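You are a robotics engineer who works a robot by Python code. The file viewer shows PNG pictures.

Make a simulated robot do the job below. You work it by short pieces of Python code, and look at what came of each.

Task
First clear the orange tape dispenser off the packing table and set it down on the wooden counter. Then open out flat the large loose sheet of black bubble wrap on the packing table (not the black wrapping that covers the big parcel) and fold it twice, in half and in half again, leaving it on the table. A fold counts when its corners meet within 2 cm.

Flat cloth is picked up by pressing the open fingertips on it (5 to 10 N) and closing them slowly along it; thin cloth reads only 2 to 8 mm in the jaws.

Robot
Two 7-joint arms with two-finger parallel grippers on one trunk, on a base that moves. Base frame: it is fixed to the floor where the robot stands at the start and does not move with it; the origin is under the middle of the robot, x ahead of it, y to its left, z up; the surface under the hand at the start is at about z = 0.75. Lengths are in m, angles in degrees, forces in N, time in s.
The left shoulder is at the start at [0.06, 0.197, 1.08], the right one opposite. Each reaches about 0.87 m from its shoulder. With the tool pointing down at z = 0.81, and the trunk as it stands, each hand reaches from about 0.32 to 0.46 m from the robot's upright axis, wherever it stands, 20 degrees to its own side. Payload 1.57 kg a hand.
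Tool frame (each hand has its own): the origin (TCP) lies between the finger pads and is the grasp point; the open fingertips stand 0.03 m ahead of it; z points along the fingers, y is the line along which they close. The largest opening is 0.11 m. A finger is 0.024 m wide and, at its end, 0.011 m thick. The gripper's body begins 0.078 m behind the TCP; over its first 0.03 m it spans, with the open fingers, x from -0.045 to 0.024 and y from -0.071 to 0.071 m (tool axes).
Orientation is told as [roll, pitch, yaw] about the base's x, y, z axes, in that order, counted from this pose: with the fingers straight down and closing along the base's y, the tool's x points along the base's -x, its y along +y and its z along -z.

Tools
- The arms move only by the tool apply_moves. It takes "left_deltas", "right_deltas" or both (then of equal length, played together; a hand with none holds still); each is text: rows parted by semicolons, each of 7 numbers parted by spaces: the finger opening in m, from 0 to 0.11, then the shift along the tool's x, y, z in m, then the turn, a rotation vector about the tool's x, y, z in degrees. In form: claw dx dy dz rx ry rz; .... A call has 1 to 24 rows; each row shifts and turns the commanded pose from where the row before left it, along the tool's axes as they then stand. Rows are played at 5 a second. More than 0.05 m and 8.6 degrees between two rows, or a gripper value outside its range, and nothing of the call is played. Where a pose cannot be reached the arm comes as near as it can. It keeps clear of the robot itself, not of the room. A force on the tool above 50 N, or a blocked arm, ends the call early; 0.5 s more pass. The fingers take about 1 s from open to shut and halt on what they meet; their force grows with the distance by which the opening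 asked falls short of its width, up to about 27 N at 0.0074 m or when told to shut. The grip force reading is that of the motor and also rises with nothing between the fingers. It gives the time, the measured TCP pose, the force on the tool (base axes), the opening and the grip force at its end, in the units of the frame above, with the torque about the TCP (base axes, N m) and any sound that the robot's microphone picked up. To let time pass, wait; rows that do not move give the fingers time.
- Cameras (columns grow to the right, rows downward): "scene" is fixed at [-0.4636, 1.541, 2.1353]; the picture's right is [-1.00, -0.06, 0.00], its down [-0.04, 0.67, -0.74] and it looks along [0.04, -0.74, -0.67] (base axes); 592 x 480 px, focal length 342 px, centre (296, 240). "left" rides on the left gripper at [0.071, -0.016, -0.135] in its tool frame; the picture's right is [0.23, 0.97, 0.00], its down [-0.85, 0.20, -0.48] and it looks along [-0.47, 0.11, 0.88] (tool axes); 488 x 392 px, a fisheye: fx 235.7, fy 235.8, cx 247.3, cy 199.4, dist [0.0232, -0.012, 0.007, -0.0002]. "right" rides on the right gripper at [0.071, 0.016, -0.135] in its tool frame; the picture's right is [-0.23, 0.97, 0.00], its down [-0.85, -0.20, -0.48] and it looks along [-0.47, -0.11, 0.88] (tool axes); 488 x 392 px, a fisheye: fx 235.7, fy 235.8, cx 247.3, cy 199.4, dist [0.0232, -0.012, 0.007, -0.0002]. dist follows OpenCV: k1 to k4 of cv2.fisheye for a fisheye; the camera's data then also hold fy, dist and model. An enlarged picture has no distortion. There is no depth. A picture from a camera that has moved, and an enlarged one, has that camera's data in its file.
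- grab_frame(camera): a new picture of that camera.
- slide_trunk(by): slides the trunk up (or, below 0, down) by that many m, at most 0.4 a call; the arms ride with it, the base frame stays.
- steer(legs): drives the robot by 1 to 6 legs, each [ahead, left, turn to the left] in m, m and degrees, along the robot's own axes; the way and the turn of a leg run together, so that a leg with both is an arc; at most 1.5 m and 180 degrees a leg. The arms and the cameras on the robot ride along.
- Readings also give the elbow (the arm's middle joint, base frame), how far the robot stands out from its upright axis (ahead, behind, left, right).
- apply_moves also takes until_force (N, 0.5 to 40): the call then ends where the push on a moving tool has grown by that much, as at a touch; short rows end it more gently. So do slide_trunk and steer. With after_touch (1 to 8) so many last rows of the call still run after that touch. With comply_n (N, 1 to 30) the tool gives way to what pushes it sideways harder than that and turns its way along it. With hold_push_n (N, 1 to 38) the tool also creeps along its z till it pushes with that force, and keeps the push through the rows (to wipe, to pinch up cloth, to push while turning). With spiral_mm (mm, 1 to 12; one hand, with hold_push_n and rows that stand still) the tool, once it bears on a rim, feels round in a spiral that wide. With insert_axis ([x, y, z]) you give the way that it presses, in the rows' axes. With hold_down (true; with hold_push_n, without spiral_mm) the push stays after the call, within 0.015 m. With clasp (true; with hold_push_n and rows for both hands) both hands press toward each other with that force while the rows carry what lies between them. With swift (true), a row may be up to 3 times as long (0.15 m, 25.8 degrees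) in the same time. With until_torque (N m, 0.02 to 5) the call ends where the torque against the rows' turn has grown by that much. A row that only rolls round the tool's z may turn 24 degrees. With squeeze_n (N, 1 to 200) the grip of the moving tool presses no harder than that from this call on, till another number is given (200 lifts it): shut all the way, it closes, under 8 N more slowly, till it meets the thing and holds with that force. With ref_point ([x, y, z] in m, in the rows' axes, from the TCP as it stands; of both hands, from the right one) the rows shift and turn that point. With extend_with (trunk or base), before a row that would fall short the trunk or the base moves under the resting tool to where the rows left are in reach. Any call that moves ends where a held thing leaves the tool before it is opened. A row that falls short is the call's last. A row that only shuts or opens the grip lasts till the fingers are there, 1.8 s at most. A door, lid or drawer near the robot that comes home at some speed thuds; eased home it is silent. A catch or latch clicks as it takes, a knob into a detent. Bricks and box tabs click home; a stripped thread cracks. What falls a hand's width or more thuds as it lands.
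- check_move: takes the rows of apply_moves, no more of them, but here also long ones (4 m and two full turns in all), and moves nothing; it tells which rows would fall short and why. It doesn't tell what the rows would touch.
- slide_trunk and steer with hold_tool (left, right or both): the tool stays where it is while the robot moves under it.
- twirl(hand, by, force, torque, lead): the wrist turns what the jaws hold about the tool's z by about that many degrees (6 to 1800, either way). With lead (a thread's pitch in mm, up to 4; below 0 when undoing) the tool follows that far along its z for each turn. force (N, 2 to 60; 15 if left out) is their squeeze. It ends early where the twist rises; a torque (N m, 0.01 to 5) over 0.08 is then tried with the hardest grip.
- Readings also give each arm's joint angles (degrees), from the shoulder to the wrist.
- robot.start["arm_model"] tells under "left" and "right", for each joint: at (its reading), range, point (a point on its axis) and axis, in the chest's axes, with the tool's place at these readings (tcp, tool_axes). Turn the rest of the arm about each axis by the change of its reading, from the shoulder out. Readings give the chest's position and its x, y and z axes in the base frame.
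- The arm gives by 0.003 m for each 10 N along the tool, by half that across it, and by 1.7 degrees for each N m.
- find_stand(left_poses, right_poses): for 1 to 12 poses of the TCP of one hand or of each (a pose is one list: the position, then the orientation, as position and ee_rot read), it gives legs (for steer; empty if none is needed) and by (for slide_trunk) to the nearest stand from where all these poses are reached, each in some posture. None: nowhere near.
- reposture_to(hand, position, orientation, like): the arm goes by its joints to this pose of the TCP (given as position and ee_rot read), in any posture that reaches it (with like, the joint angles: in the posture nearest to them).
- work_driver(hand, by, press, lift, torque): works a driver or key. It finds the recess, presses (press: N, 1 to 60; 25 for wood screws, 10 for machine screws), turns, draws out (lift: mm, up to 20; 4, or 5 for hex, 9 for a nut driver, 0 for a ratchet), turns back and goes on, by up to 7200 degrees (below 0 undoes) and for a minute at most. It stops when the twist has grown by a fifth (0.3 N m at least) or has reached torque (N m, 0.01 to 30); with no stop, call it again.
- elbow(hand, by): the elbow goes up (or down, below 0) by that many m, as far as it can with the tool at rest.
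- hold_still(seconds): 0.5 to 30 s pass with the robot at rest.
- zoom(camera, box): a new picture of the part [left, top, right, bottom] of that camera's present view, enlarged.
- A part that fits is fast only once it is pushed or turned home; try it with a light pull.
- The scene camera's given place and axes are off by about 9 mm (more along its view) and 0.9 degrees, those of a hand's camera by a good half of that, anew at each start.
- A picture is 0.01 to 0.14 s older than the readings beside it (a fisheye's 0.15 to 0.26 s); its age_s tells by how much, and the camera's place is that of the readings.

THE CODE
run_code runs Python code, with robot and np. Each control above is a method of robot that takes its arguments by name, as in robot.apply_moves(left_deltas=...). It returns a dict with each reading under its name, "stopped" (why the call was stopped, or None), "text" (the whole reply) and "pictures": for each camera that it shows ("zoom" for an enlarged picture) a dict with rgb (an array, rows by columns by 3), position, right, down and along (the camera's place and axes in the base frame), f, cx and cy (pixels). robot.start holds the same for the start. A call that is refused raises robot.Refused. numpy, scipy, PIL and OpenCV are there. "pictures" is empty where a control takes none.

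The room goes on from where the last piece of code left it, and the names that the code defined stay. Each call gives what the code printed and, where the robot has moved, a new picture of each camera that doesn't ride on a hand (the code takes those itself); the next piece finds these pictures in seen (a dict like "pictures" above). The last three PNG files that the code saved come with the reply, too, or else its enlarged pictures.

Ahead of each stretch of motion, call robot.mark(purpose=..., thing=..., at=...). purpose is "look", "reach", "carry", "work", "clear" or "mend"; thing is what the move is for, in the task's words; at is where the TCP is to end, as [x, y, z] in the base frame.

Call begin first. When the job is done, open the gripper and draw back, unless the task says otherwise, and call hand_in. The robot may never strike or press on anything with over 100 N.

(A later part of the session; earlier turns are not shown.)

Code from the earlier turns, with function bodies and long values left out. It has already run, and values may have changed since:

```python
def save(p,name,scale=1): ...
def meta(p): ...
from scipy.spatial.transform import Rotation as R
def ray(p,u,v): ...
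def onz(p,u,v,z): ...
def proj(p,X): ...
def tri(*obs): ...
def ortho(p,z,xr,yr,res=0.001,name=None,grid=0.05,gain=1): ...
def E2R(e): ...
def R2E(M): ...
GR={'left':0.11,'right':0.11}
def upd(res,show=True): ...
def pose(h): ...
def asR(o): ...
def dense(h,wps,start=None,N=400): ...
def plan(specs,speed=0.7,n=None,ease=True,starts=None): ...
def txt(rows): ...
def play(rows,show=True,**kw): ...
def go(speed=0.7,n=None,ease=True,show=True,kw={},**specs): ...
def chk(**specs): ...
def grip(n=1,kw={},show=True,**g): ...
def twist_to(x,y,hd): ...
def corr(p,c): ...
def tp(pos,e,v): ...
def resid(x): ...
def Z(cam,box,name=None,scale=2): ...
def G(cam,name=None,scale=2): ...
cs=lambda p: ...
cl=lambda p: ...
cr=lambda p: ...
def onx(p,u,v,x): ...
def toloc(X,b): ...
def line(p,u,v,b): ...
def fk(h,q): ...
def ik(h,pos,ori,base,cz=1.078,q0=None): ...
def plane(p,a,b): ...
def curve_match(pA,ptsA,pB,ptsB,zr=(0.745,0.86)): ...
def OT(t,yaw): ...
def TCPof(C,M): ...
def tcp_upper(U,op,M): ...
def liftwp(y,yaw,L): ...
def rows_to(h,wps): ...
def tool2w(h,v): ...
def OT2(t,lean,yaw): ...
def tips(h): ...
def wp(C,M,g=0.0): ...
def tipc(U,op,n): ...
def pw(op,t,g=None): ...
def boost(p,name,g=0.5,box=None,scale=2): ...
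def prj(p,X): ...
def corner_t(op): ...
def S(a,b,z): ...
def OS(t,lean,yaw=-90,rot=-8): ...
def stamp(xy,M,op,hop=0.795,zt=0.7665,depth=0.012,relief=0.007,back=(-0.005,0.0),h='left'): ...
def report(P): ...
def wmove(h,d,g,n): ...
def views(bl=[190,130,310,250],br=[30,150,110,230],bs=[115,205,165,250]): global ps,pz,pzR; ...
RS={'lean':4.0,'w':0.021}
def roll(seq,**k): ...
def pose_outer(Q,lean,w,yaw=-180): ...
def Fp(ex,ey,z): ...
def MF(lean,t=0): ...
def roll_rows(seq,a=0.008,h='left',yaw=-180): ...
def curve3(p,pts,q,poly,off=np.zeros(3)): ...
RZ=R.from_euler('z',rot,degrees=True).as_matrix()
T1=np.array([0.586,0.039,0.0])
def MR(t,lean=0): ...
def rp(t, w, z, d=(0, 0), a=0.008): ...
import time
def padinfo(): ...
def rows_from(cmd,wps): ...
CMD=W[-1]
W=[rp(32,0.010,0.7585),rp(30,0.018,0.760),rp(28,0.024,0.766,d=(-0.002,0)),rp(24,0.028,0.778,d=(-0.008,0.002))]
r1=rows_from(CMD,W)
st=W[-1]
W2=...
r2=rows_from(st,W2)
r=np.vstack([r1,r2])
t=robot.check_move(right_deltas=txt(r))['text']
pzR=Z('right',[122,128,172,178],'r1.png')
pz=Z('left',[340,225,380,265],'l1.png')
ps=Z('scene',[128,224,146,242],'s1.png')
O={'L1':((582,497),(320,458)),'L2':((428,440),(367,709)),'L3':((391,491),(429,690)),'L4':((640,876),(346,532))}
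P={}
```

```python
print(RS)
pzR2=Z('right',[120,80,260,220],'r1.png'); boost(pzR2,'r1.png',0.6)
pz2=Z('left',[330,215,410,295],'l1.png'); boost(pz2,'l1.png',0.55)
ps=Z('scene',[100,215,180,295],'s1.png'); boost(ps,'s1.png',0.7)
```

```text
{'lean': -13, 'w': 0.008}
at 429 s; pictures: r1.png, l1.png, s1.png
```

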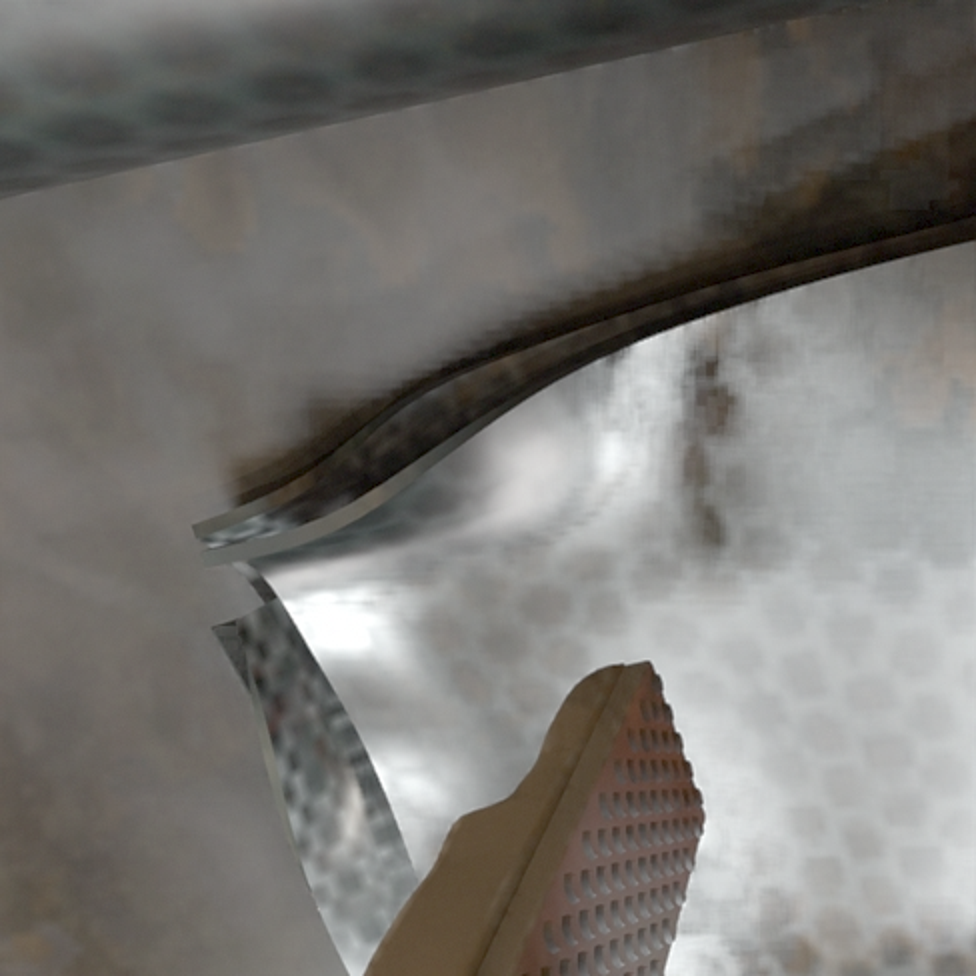

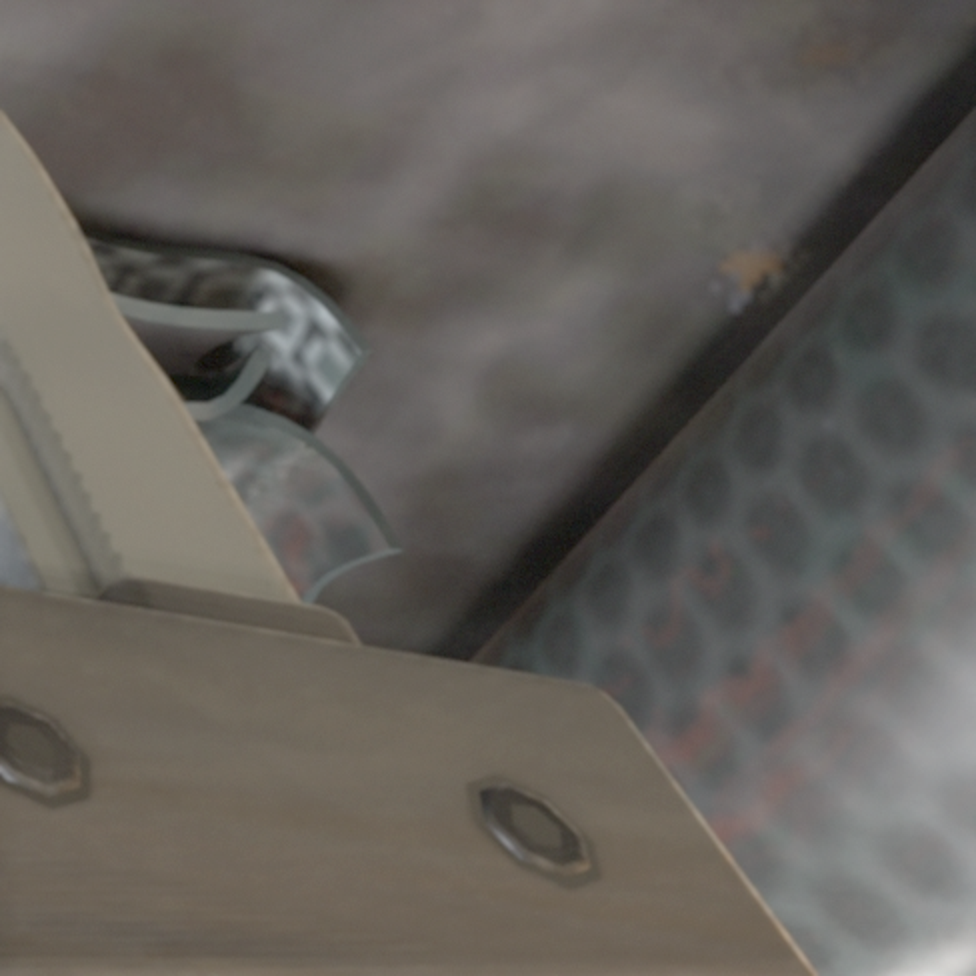

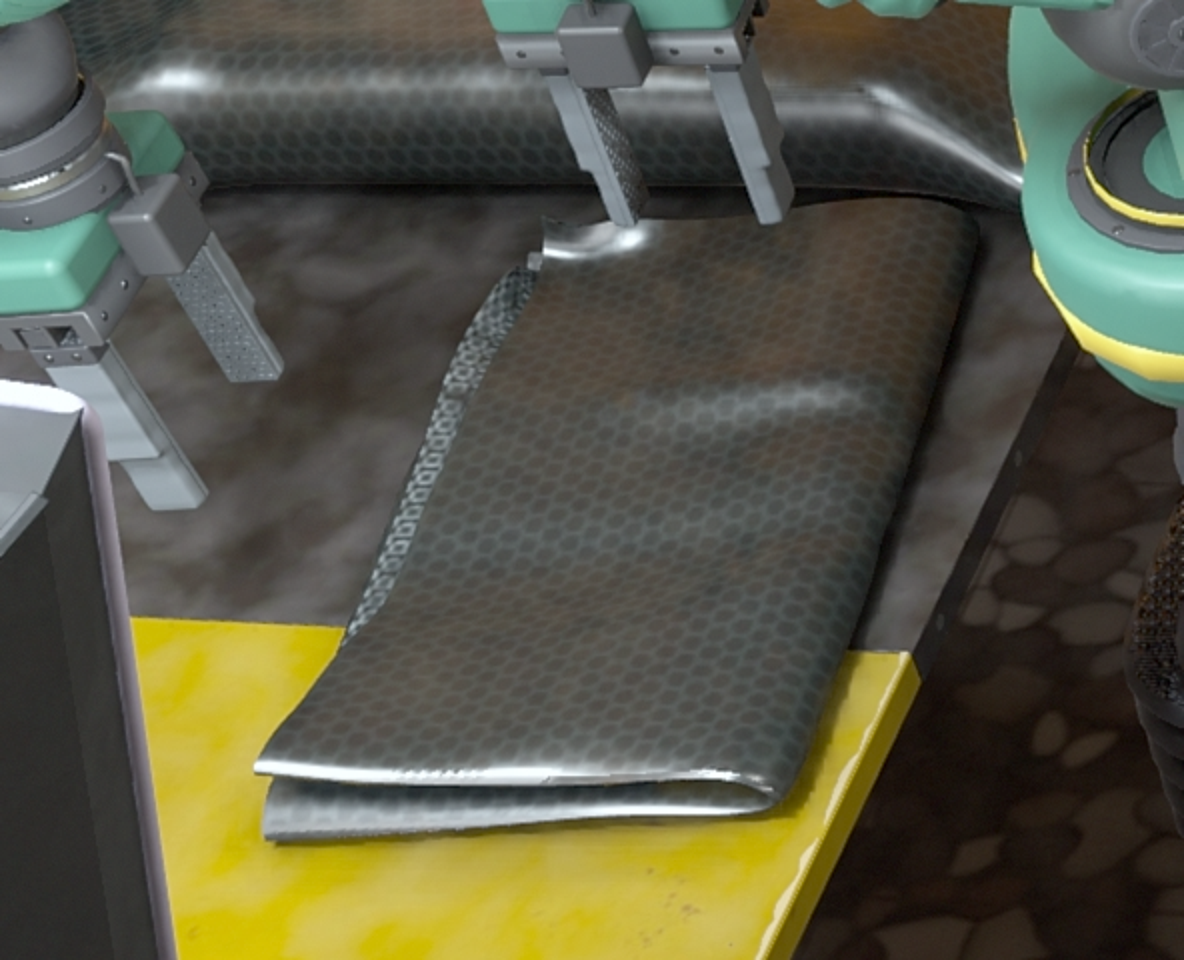

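```python
print('far edge L4')
curve3(pz,[(640,876),(600,805),(560,750),(520,703),(480,668),(440,643),(400,625),(350,610),(300,620)],pzR2,[(208,560),(240,563),(262,577),(278,602),(305,645),(335,700),(365,765),(395,830),(415,875)],off=np.array([0.0,-0.003,0]))
print('right edge L4')
curve3(pz,[(640,876),(580,892),(520,922),(480,965)],pzR2,[(208,560),(270,548),(340,520),(400,482),(460,437),(530,395),(600,358),(680,325),(780,290),(880,265),(976,245)],off=np.array([0.0,-0.003,0]))
for u,v in [(208,560),(270,548),(340,520),(400,482),(460,437),(530,395),(600,358),(680,325),(780,290),(880,265),(976,245)]:
    print((u,v),[np.round(onz(pzR2,u/2,v/2,z),4)[:2].tolist() for z in (0.765,0.775,0.785)])
print('L1 right edge')
for u,v in [(197,532),(260,500),(320,465),(370,425),(430,385),(520,350),(620,320),(750,283),(976,222)]:
    print((u,v),[np.round(onz(pzR2,u/2,v/2,z),4)[:2].tolist() for z in (0.752,0.762)])
print('near-left',onz(ps,778/2,806/2,0.755),'edge',onz(ps,830/2,790/2,0.749))
```

```text
far edge L4
(640, 876) [0.5995 0.0347 0.7887] 45.3
(600, 805) [0.6011 0.0366 0.7842] 34.8
(560, 750) [0.6021 0.0385 0.7805] 22.6
(520, 703) [0.6028 0.0405 0.7772] 9.6
(480, 668) [0.6029 0.0425 0.7745] 0.8
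(440, 643) [0.6018 0.0437 0.7715] 0.3
(400, 625) [0.6008 0.0454 0.7692] 0.6
(350, 610) [0.5997 0.0481 0.7675] 0.9
(300, 620) [0.5984 0.0518 0.7682] 1.0
right edge L4
(640, 876) [0.5995 0.0347 0.7887] 45.3
(580, 892) [0.5966 0.0375 0.7885] 13.8
(520, 922) [0.5918 0.039  0.7877] 0.5
(480, 965) [0.5865 0.0389 0.7875] 1.0
(208, 560) [[0.609, 0.0429], [0.6033, 0.0406], [0.5975, 0.0382]]
(270, 548) [[0.5982, 0.0425], [0.5929, 0.0402], [0.5876, 0.0378]]
(340, 520) [[0.5852, 0.0397], [0.5805, 0.0375], [0.5758, 0.0353]]
(400, 482) [[0.5736, 0.0353], [0.5694, 0.0333], [0.5653, 0.0313]]
(460, 437) [[0.562, 0.0299], [0.5584, 0.0282], [0.5548, 0.0264]]
(530, 395) [[0.5493, 0.0254], [0.5463, 0.0238], [0.5433, 0.0223]]
(600, 358) [[0.5373, 0.0217], [0.5348, 0.0203], [0.5323, 0.0189]]
(680, 325) [[0.5242, 0.0189], [0.5223, 0.0176], [0.5205, 0.0164]]
(780, 290) [[0.5084, 0.0163], [0.5073, 0.0152], [0.5061, 0.014]]
(880, 265) [[0.4932, 0.0151], [0.4928, 0.014], [0.4924, 0.013]]
(976, 245) [[0.479, 0.0145], [0.4792, 0.0135], [0.4795, 0.0124]]
L1 right edge
(197, 532) [[0.6165, 0.041], [0.6107, 0.0389]]
(260, 500) [[0.6036, 0.0373], [0.5984, 0.0353]]
(320, 465) [[0.5914, 0.0332], [0.5867, 0.0314]]
(370, 425) [[0.5808, 0.0281], [0.5766, 0.0265]]
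(430, 385) [[0.569, 0.0234], [0.5653, 0.0221]]
(520, 350) [[0.5529, 0.0204], [0.5499, 0.0191]]
(620, 320) [[0.5359, 0.0183], [0.5336, 0.0172]]
(750, 283) [[0.5143, 0.016], [0.513, 0.015]]
(976, 222) [[0.4783, 0.0127], [0.4786, 0.0118]]
near-left [0.36230268 0.38527439 0.755     ] edge [0.34588819 0.36995609 0.749     ]
at 429 s; pictures: none, as the robot has not moved
```

```python
print(T1, RZ)
RZ3=R.from_euler('z',6,degrees=True).as_matrix()
def ML(lean,t=0): return RZ3@OT2(t,lean,-180)
def lp(E,lean,w,z,d=(0,0),a=0.008):
    M=ML(lean); aa=0 if lean>0 else a
    sgn=np.sign((M@np.array([0,1,0]))[1])
    piv=np.array([E[0],E[1],0])+RZ3@np.array([d[0],d[1]+aa,0])+[0,0,z]
    return (piv-M@np.array([0,sgn*(w/2+aa),0.03]),M,w)
E1=(0.546,0.0385)
tgt=lp(E1,12,0.034,0.773); print(tgt[0])
for Rt,MRt in (((0.42,0.04,0.82),MR(0)),((0.41,0.02,0.84),MR(0)),((0.43,0.0,0.86),MR(10)),((0.44,-0.06,0.88),MR(10)),((0.45,-0.12,0.90),MR(10))):
    specs={'left':[wp([0.60,0.15,0.812],ML(3,-2),0.06),wp([0.552,0.06,0.805],ML(9),0.04),lp(E1,12,0.034,0.79),tgt],
           'right':[wp(np.array(Rt)*0.7+0.3*tips('right'),MRt,0.06),wp(Rt,MRt,0.06),wp(Rt,MRt,0.06),wp(Rt,MRt,0.06)]}
    rows=plan(specs,speed=0.6)
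    print(Rt,len(rows['left']),robot.check_move(left_deltas=txt(rows['left']),right_deltas=txt(rows['right']))['text'][:500])
```

```text
[0.586 0.039 0.   ] [[ 0.99254615 -0.12186934  0.        ]
 [ 0.12186934  0.99254615  0.        ]
 [ 0.          0.          1.        ]]
[0.54839013 0.0157594  0.79880993]
(0.42, 0.04, 0.82) 11 every row is in reach
(0.41, 0.02, 0.84) 11 every row is in reach
(0.43, 0.0, 0.86) 11 every row is in reach
(0.44, -0.06, 0.88) 11 every row is in reach
(0.45, -0.12, 0.9) 12 every row is in reach
at 429 s; pictures: scene
```

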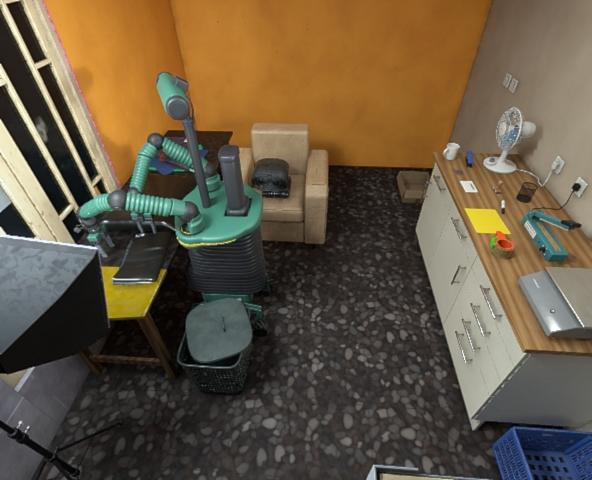

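```python
Rt=(0.41,0.03,0.83); MRt=MR(0)
specs={'left':[wp([0.60,0.15,0.812],ML(3,-2),0.06),wp([0.552,0.06,0.805],ML(9),0.04),lp(E1,12,0.034,0.79),tgt],
       'right':[wp(np.array(Rt)*0.7+0.3*tips('right'),MRt,0.06),wp(Rt,MRt,0.06),wp(Rt,MRt,0.06),wp(Rt,MRt,0.06)]}
rows=plan(specs,speed=0.6)
t=robot.check_move(left_deltas=txt(rows['left']),right_deltas=txt(rows['right']))['text']; print(t[:300])
robot.mark(purpose="reach", thing="top corner of the folded black bubble wrap", at=[0.548,0.016,0.799])
if t.startswith('every'):
    res=play(rows); CMDL=tgt
    time.sleep(0.6)
def padL():
    p,M=pose('left'); M=asR(M)
    for sg in (1,-1):
        print(sg,np.round(p+M@np.array([0,sg*GR['left']/2,0.03]),4))
padL()
pz=Z('left',[190,120,310,240],'l1.png'); boost(pz,'l1.png',0.55)
pr=G('right','r0.png')
ps=Z('scene',[115,205,165,250],'s1.png'); boost(ps,'s1.png',0.7)
```

```text
every row is in reach
t 432.3 stopped: None
  left [0.5487, 0.016, 0.798] [-12.1, 0.1, -174.4] F [-0.1, 0.2, 0.5] op 0.0342 gf 0.0 q [-6.6, 49.7, 30.8, 102.1, -45.1, 50.2, -110.2]
  right [0.4115, 0.0311, 0.8593] [0.1, 0.2, 95.1] F [-0.9, -0.4, -0.5] op 0.0596 gf 0.0 q [-0.5, 33.4, 51.0, 127.0, -43.2, 39.1, -12.3]
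  base [0.1089, -0.0063, 0.1] chest [0.11, -0.0092, 1.08]
   ["left joints allow a turn about the tool's z of: [70.0, -130.0]", "right joints allow a turn about the tool's z of: [120.0, -180.0]", 'stops so far: 1']
1 [0.5498 0.0057 0.7651]
-1 [0.5465 0.0388 0.7722]
at 433 s; pictures: scene, l1.png, r0.png, s1.png
```

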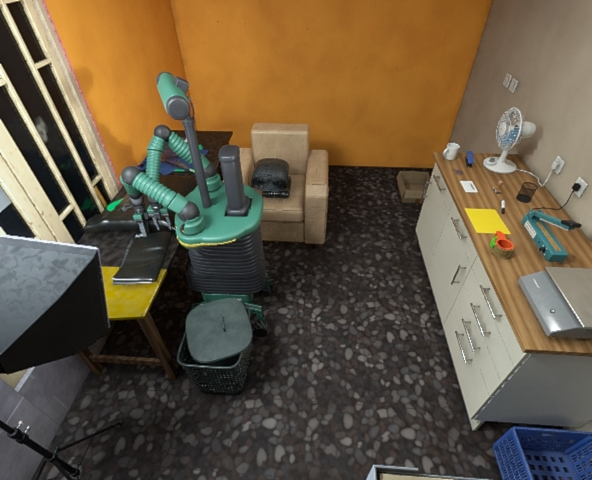

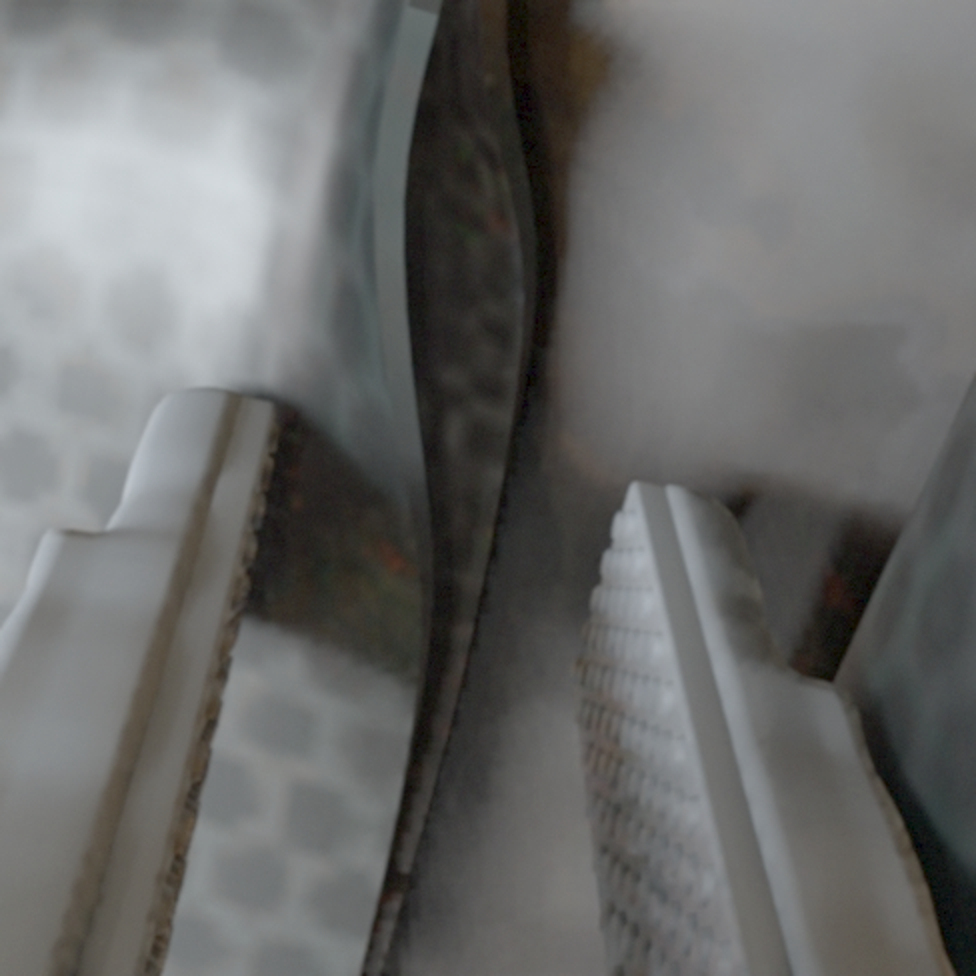

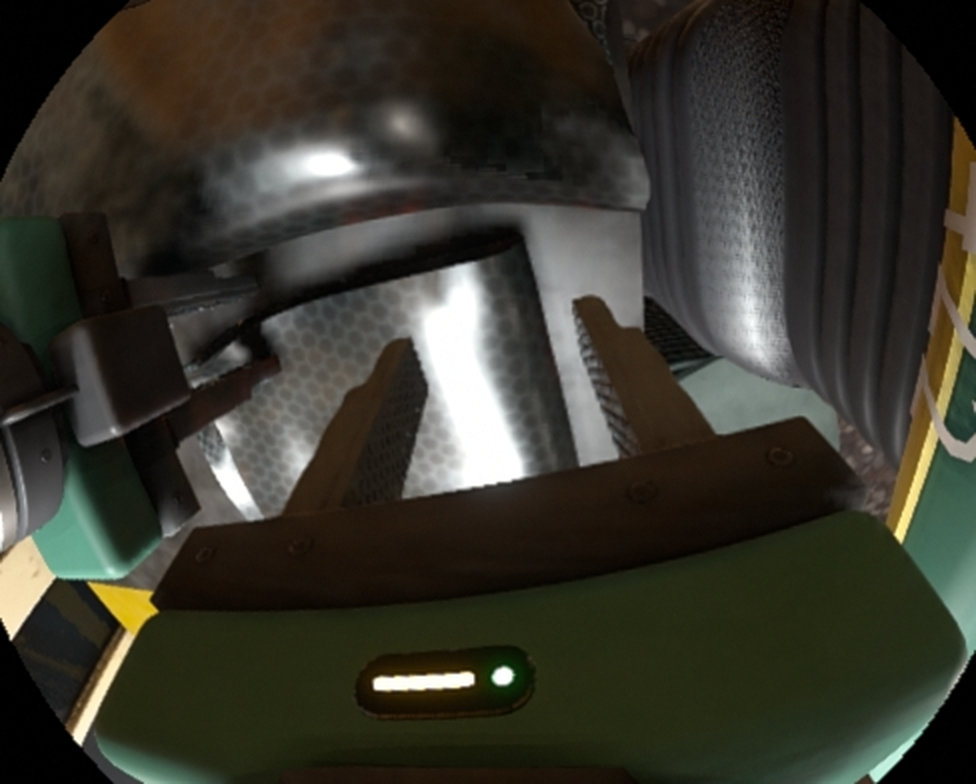

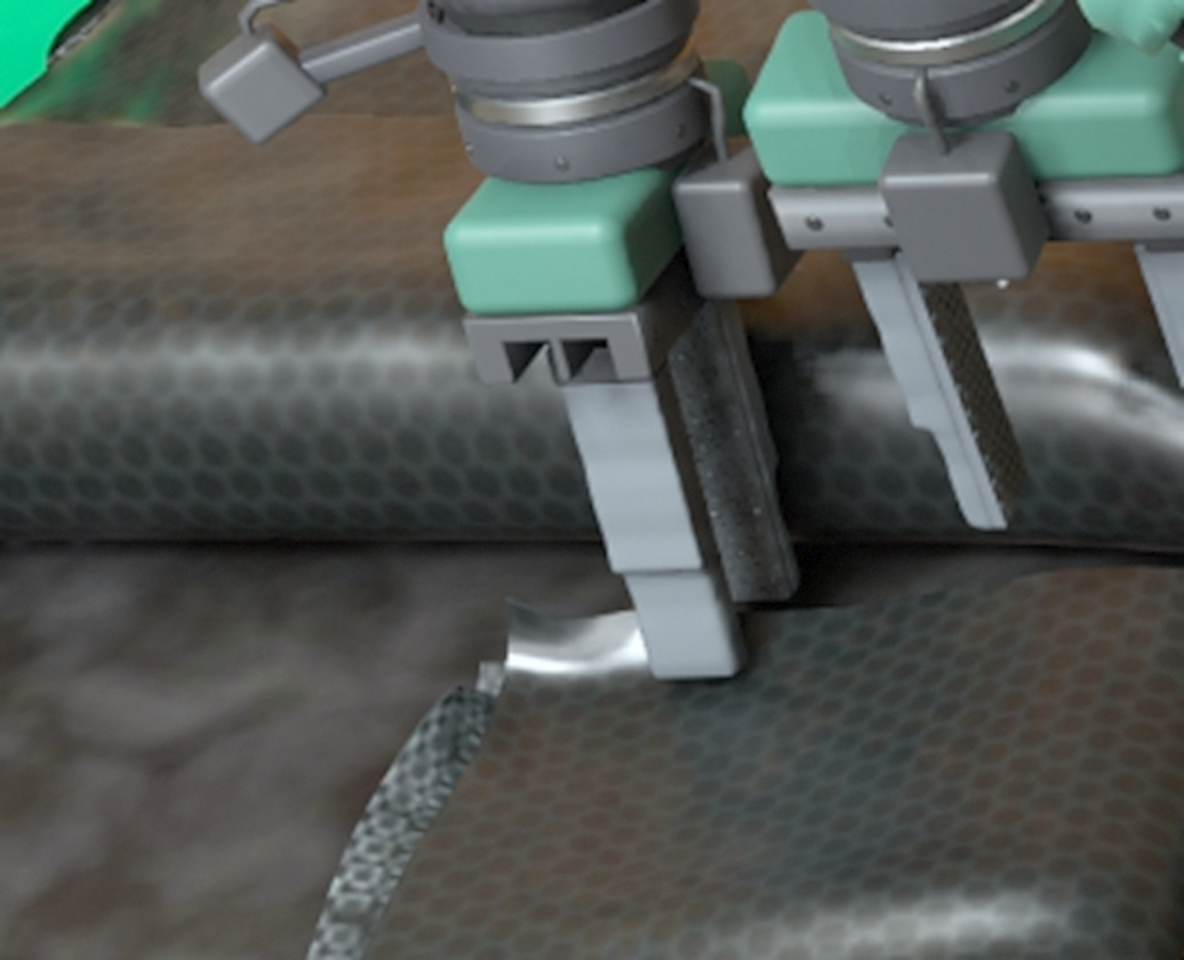

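```python
robot.mark(purpose="work", thing="top corner of the folded black bubble wrap", at=[0.548,0.022,0.789])
W=[lp(E1,12,0.028,0.769),lp(E1,12,0.023,0.764),lp(E1,11,0.023,0.7585)]
r=rows_from(CMDL,W); CMDL=W[-1]
res=play({'left':r}); time.sleep(0.6); padL()
def v3():
    global pz,pzR,ps
    pz=Z('left',[190,110,310,230],'l1.png'); boost(pz,'l1.png',0.5)
    pzR=Z('right',[80,130,170,220],'r1.png'); boost(pzR,'r1.png',0.55)
    ps=Z('scene',[128,222,150,244],'s1.png'); boost(ps,'s1.png',0.7)
v3()
```

```text
t 434.1 stopped: None
  left [0.5478, 0.0208, 0.7887] [-11.3, 0.0, -174.3] F [-0.4, -1.0, 12.4] op 0.0231 gf 1.1 q [-5.8, 50.6, 30.2, 102.8, -45.9, 48.1, -110.4]
  right [0.4103, 0.0305, 0.8599] [0.0, 0.2, 95.0] F [-0.2, -0.3, -0.1] op 0.0596 gf 0.0 q [-0.6, 33.4, 51.0, 127.0, -43.3, 39.1, -12.3]
  base [0.109, -0.0063, 0.1] chest [0.1089, -0.0104, 1.0816]
   ["left joints allow a turn about the tool's z of: [70.0, -130.0]", 'stops so far: 1']
1 [0.5483 0.0154 0.757 ]
-1 [0.5461 0.0379 0.7615]
at 434 s; pictures: scene, l1.png, r1.png, s1.png
```

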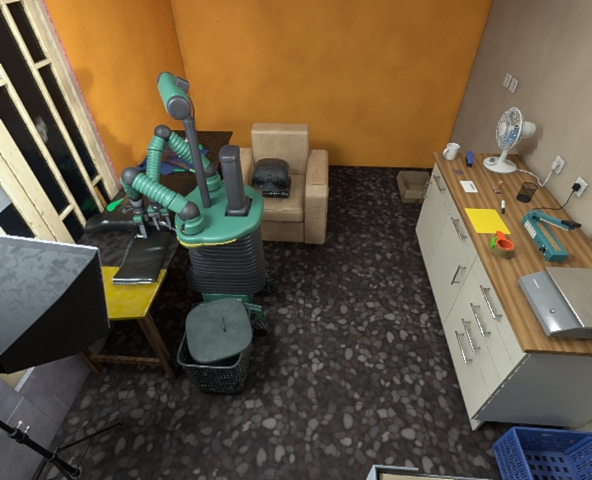

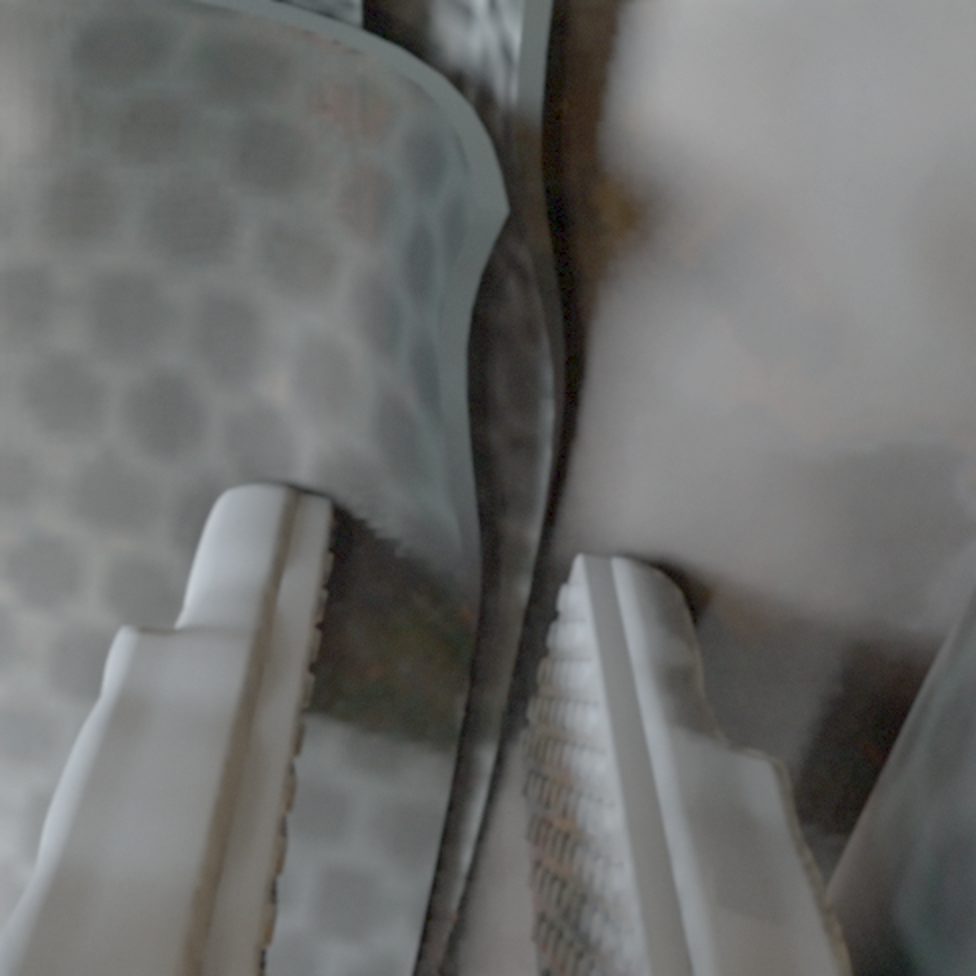

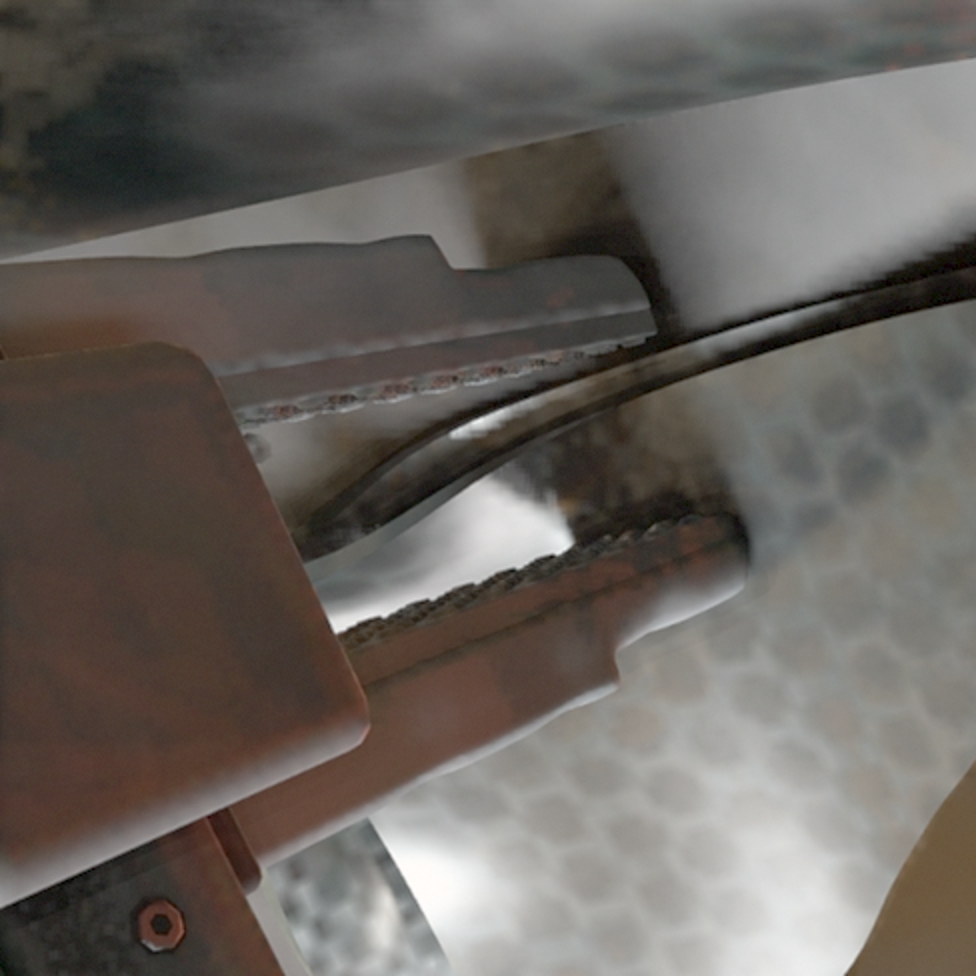

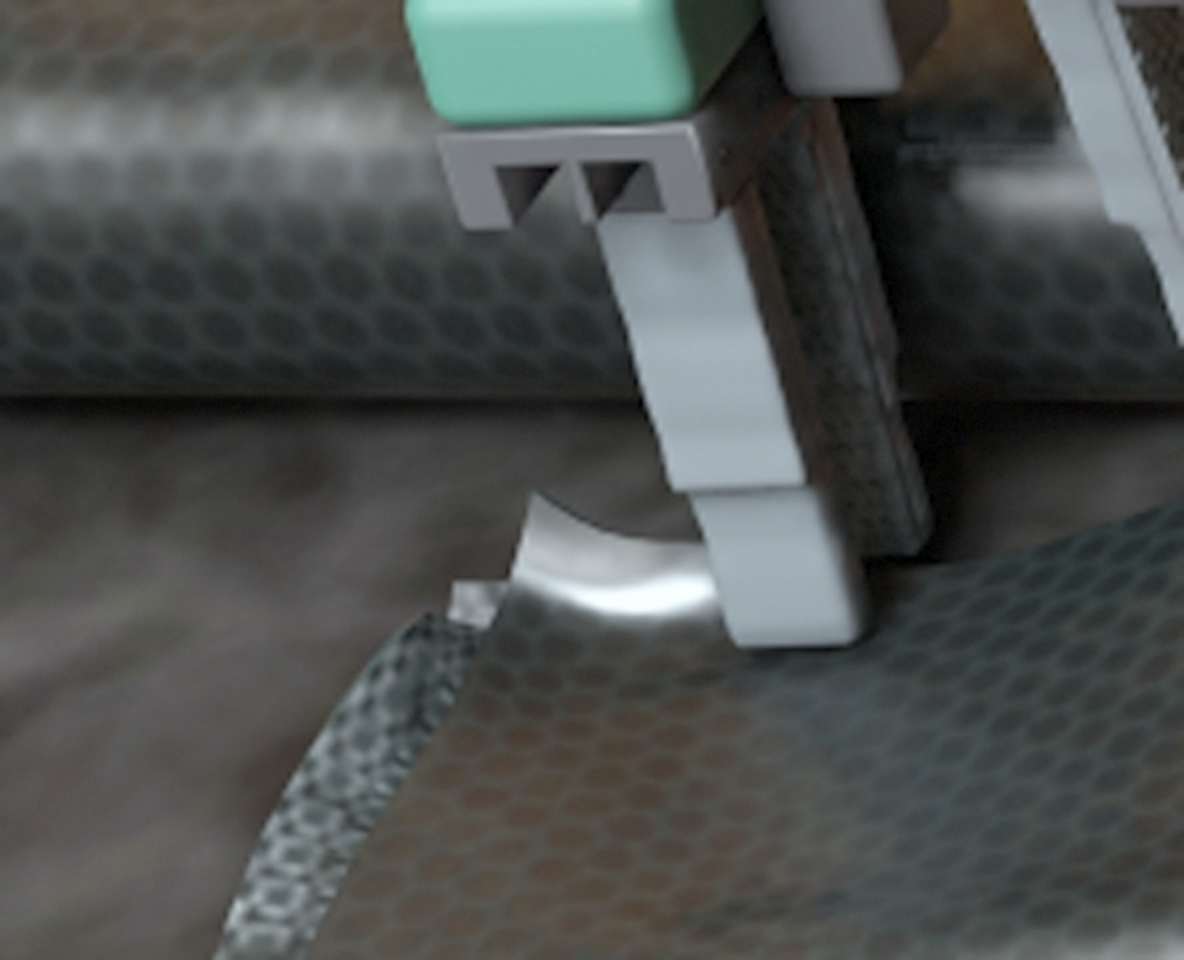

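```python
W=[lp(E1,10,0.0195,0.758),lp(E1,4,0.0163,0.758),lp(E1,-4,0.0131,0.758),lp(E1,-12,0.010,0.758)]
r=rows_from(CMDL,W)
t=robot.check_move(left_deltas=txt(r))['text']; print(t[:300])
if t.startswith('every'):
    CMDL=W[-1]
    res=play({'left':r}); time.sleep(0.6); padL(); v3()
```

```text
every row is in reach
t 435.5 stopped: None
  left [0.5459, 0.0404, 0.7934] [11.5, 0.3, -174.2] F [-1.2, -2.2, 17.4] op 0.0098 gf 0.1 q [18.2, 47.9, 39.9, 116.2, -43.0, 26.1, -124.8]
  right [0.4092, 0.0312, 0.8597] [0.0, 0.2, 95.0] F [-0.3, -0.6, -0.4] op 0.0596 gf 0.1 q [-0.5, 33.5, 51.0, 127.0, -43.3, 39.1, -12.4]
  base [0.1088, -0.0063, 0.1] chest [0.1086, -0.0095, 1.0806]
   ["left joints allow a turn about the tool's z of: [70.0, -270.0]", 'stops so far: 1']
1 [0.5471 0.0296 0.765 ]
-1 [0.5462 0.0393 0.763 ]
at 436 s; pictures: scene, l1.png, r1.png, s1.png
```

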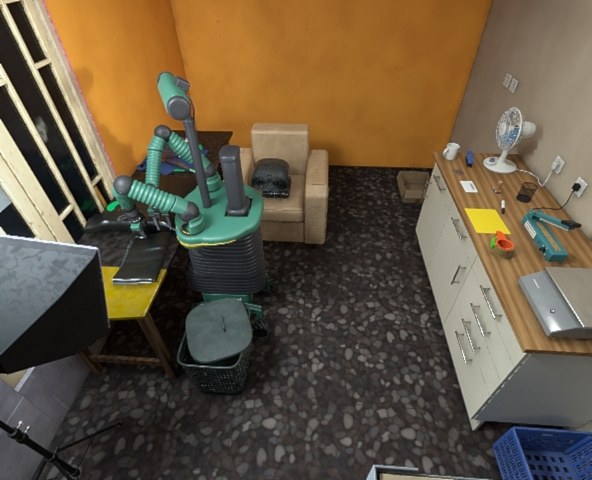

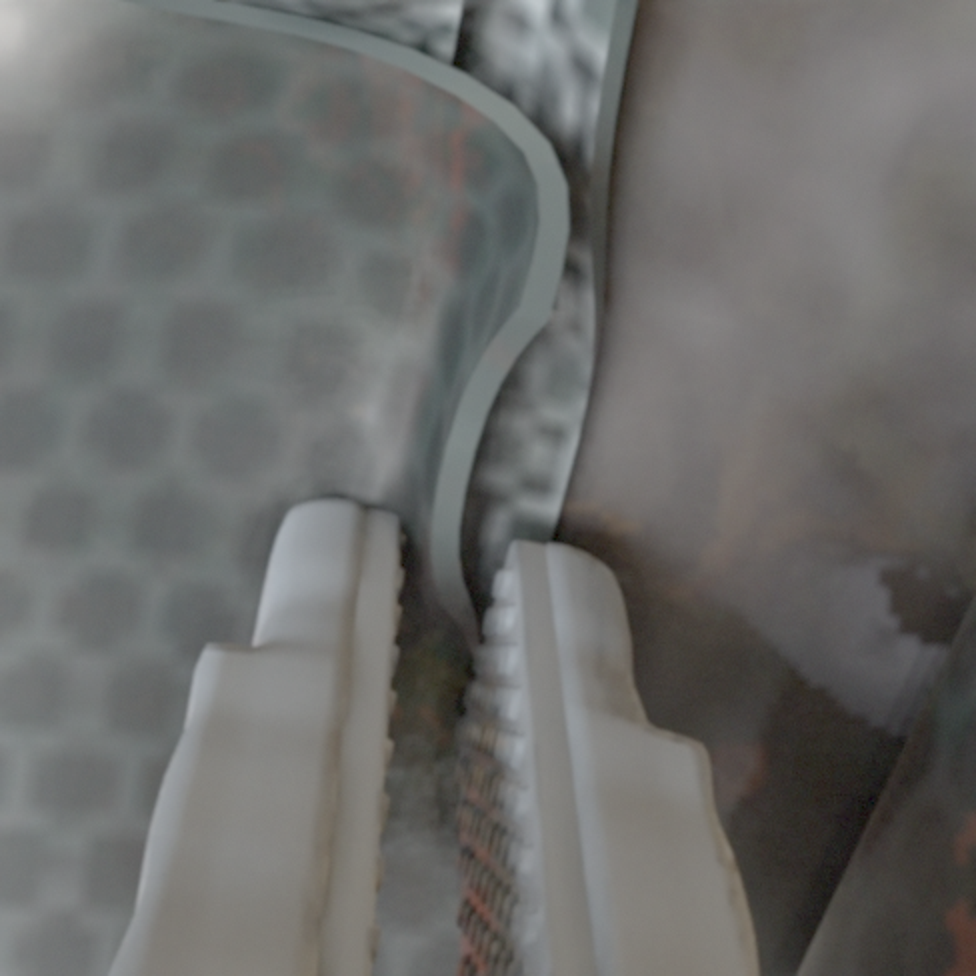

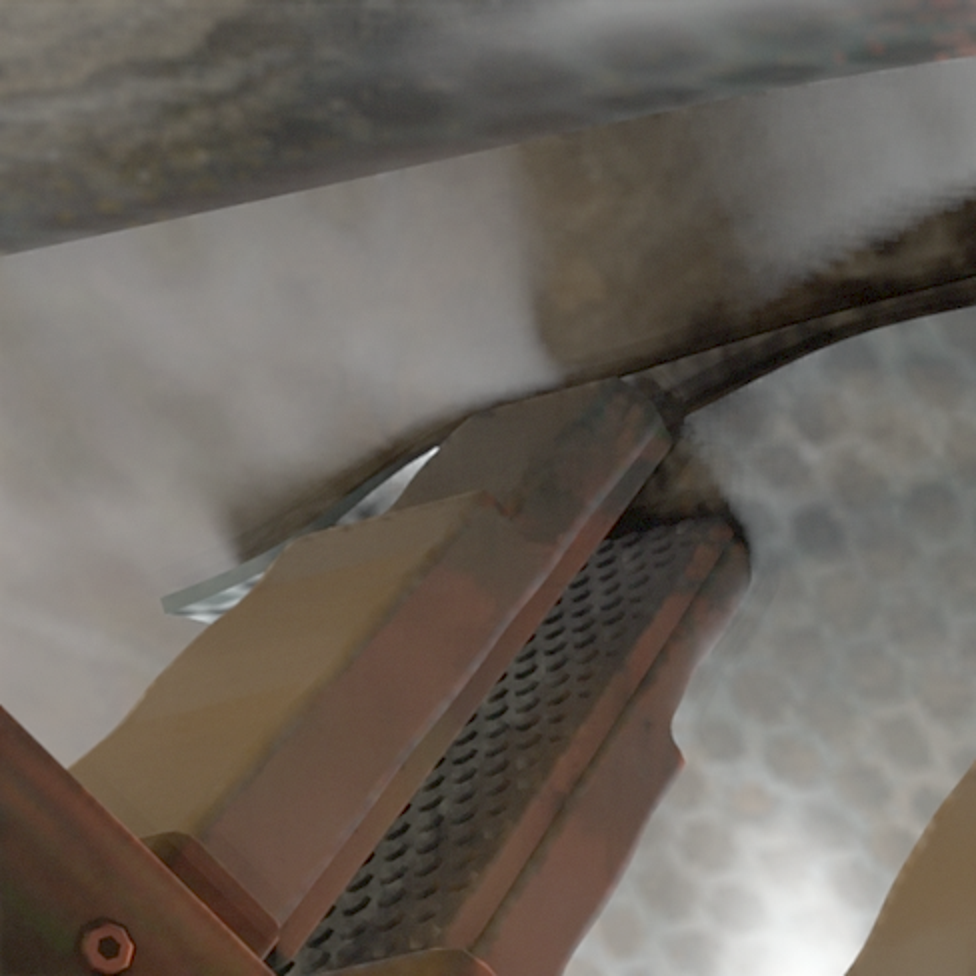

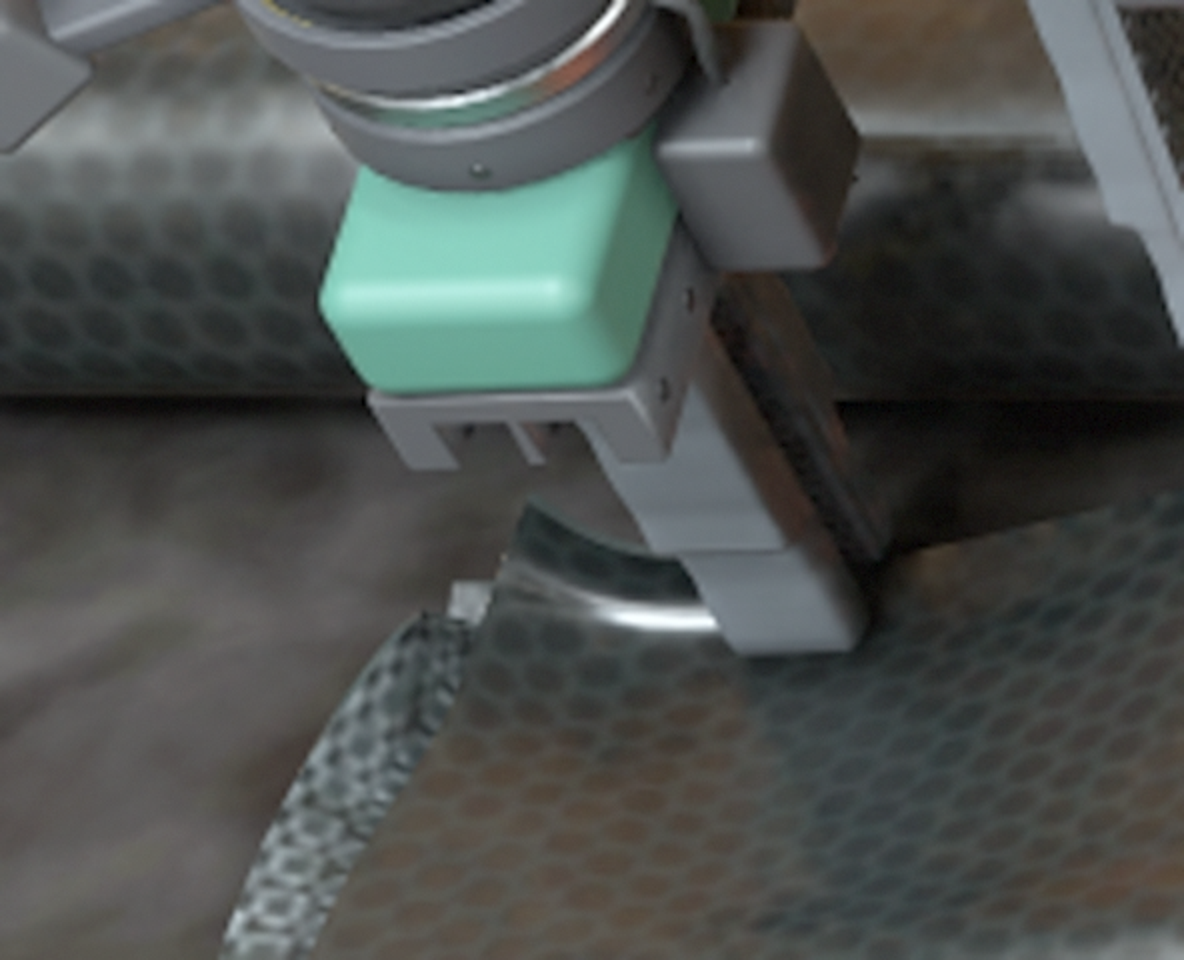

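```python
W=[lp(E1,-18,0.0068,0.7585),lp(E1,-24,0.0036,0.7585),lp(E1,-30,0.0036,0.7585)]
r=rows_from(CMDL,W)
t=robot.check_move(left_deltas=txt(r))['text']; print(t[:300])
if t.startswith('every'):
    CMDL=W[-1]
    res=play({'left':r}); time.sleep(0.6); padL(); v3()
```

```text
every row is in reach
t 436.5 stopped: None
  left [0.5439, 0.054, 0.7931] [30.4, 0.4, -174.1] F [-1.3, -1.2, 17.7] op 0.0053 gf 7.5 q [42.3, 59.9, 52.2, 120.2, -41.9, 19.5, -142.6]
  right [0.4092, 0.0316, 0.8598] [0.0, 0.2, 95.0] F [0.3, -0.3, -0.3] op 0.0596 gf 0.0 q [-0.5, 33.5, 51.0, 127.0, -43.3, 39.1, -12.4]
  base [0.1089, -0.0063, 0.1] chest [0.1085, -0.0091, 1.0806]
   ["left joints allow a turn about the tool's z of: [50.0, -360.0]", 'stops so far: 1']
1 [0.5458 0.0374 0.7681]
-1 [0.5455 0.0405 0.7663]
at 437 s; pictures: scene, l1.png, r1.png, s1.png
```

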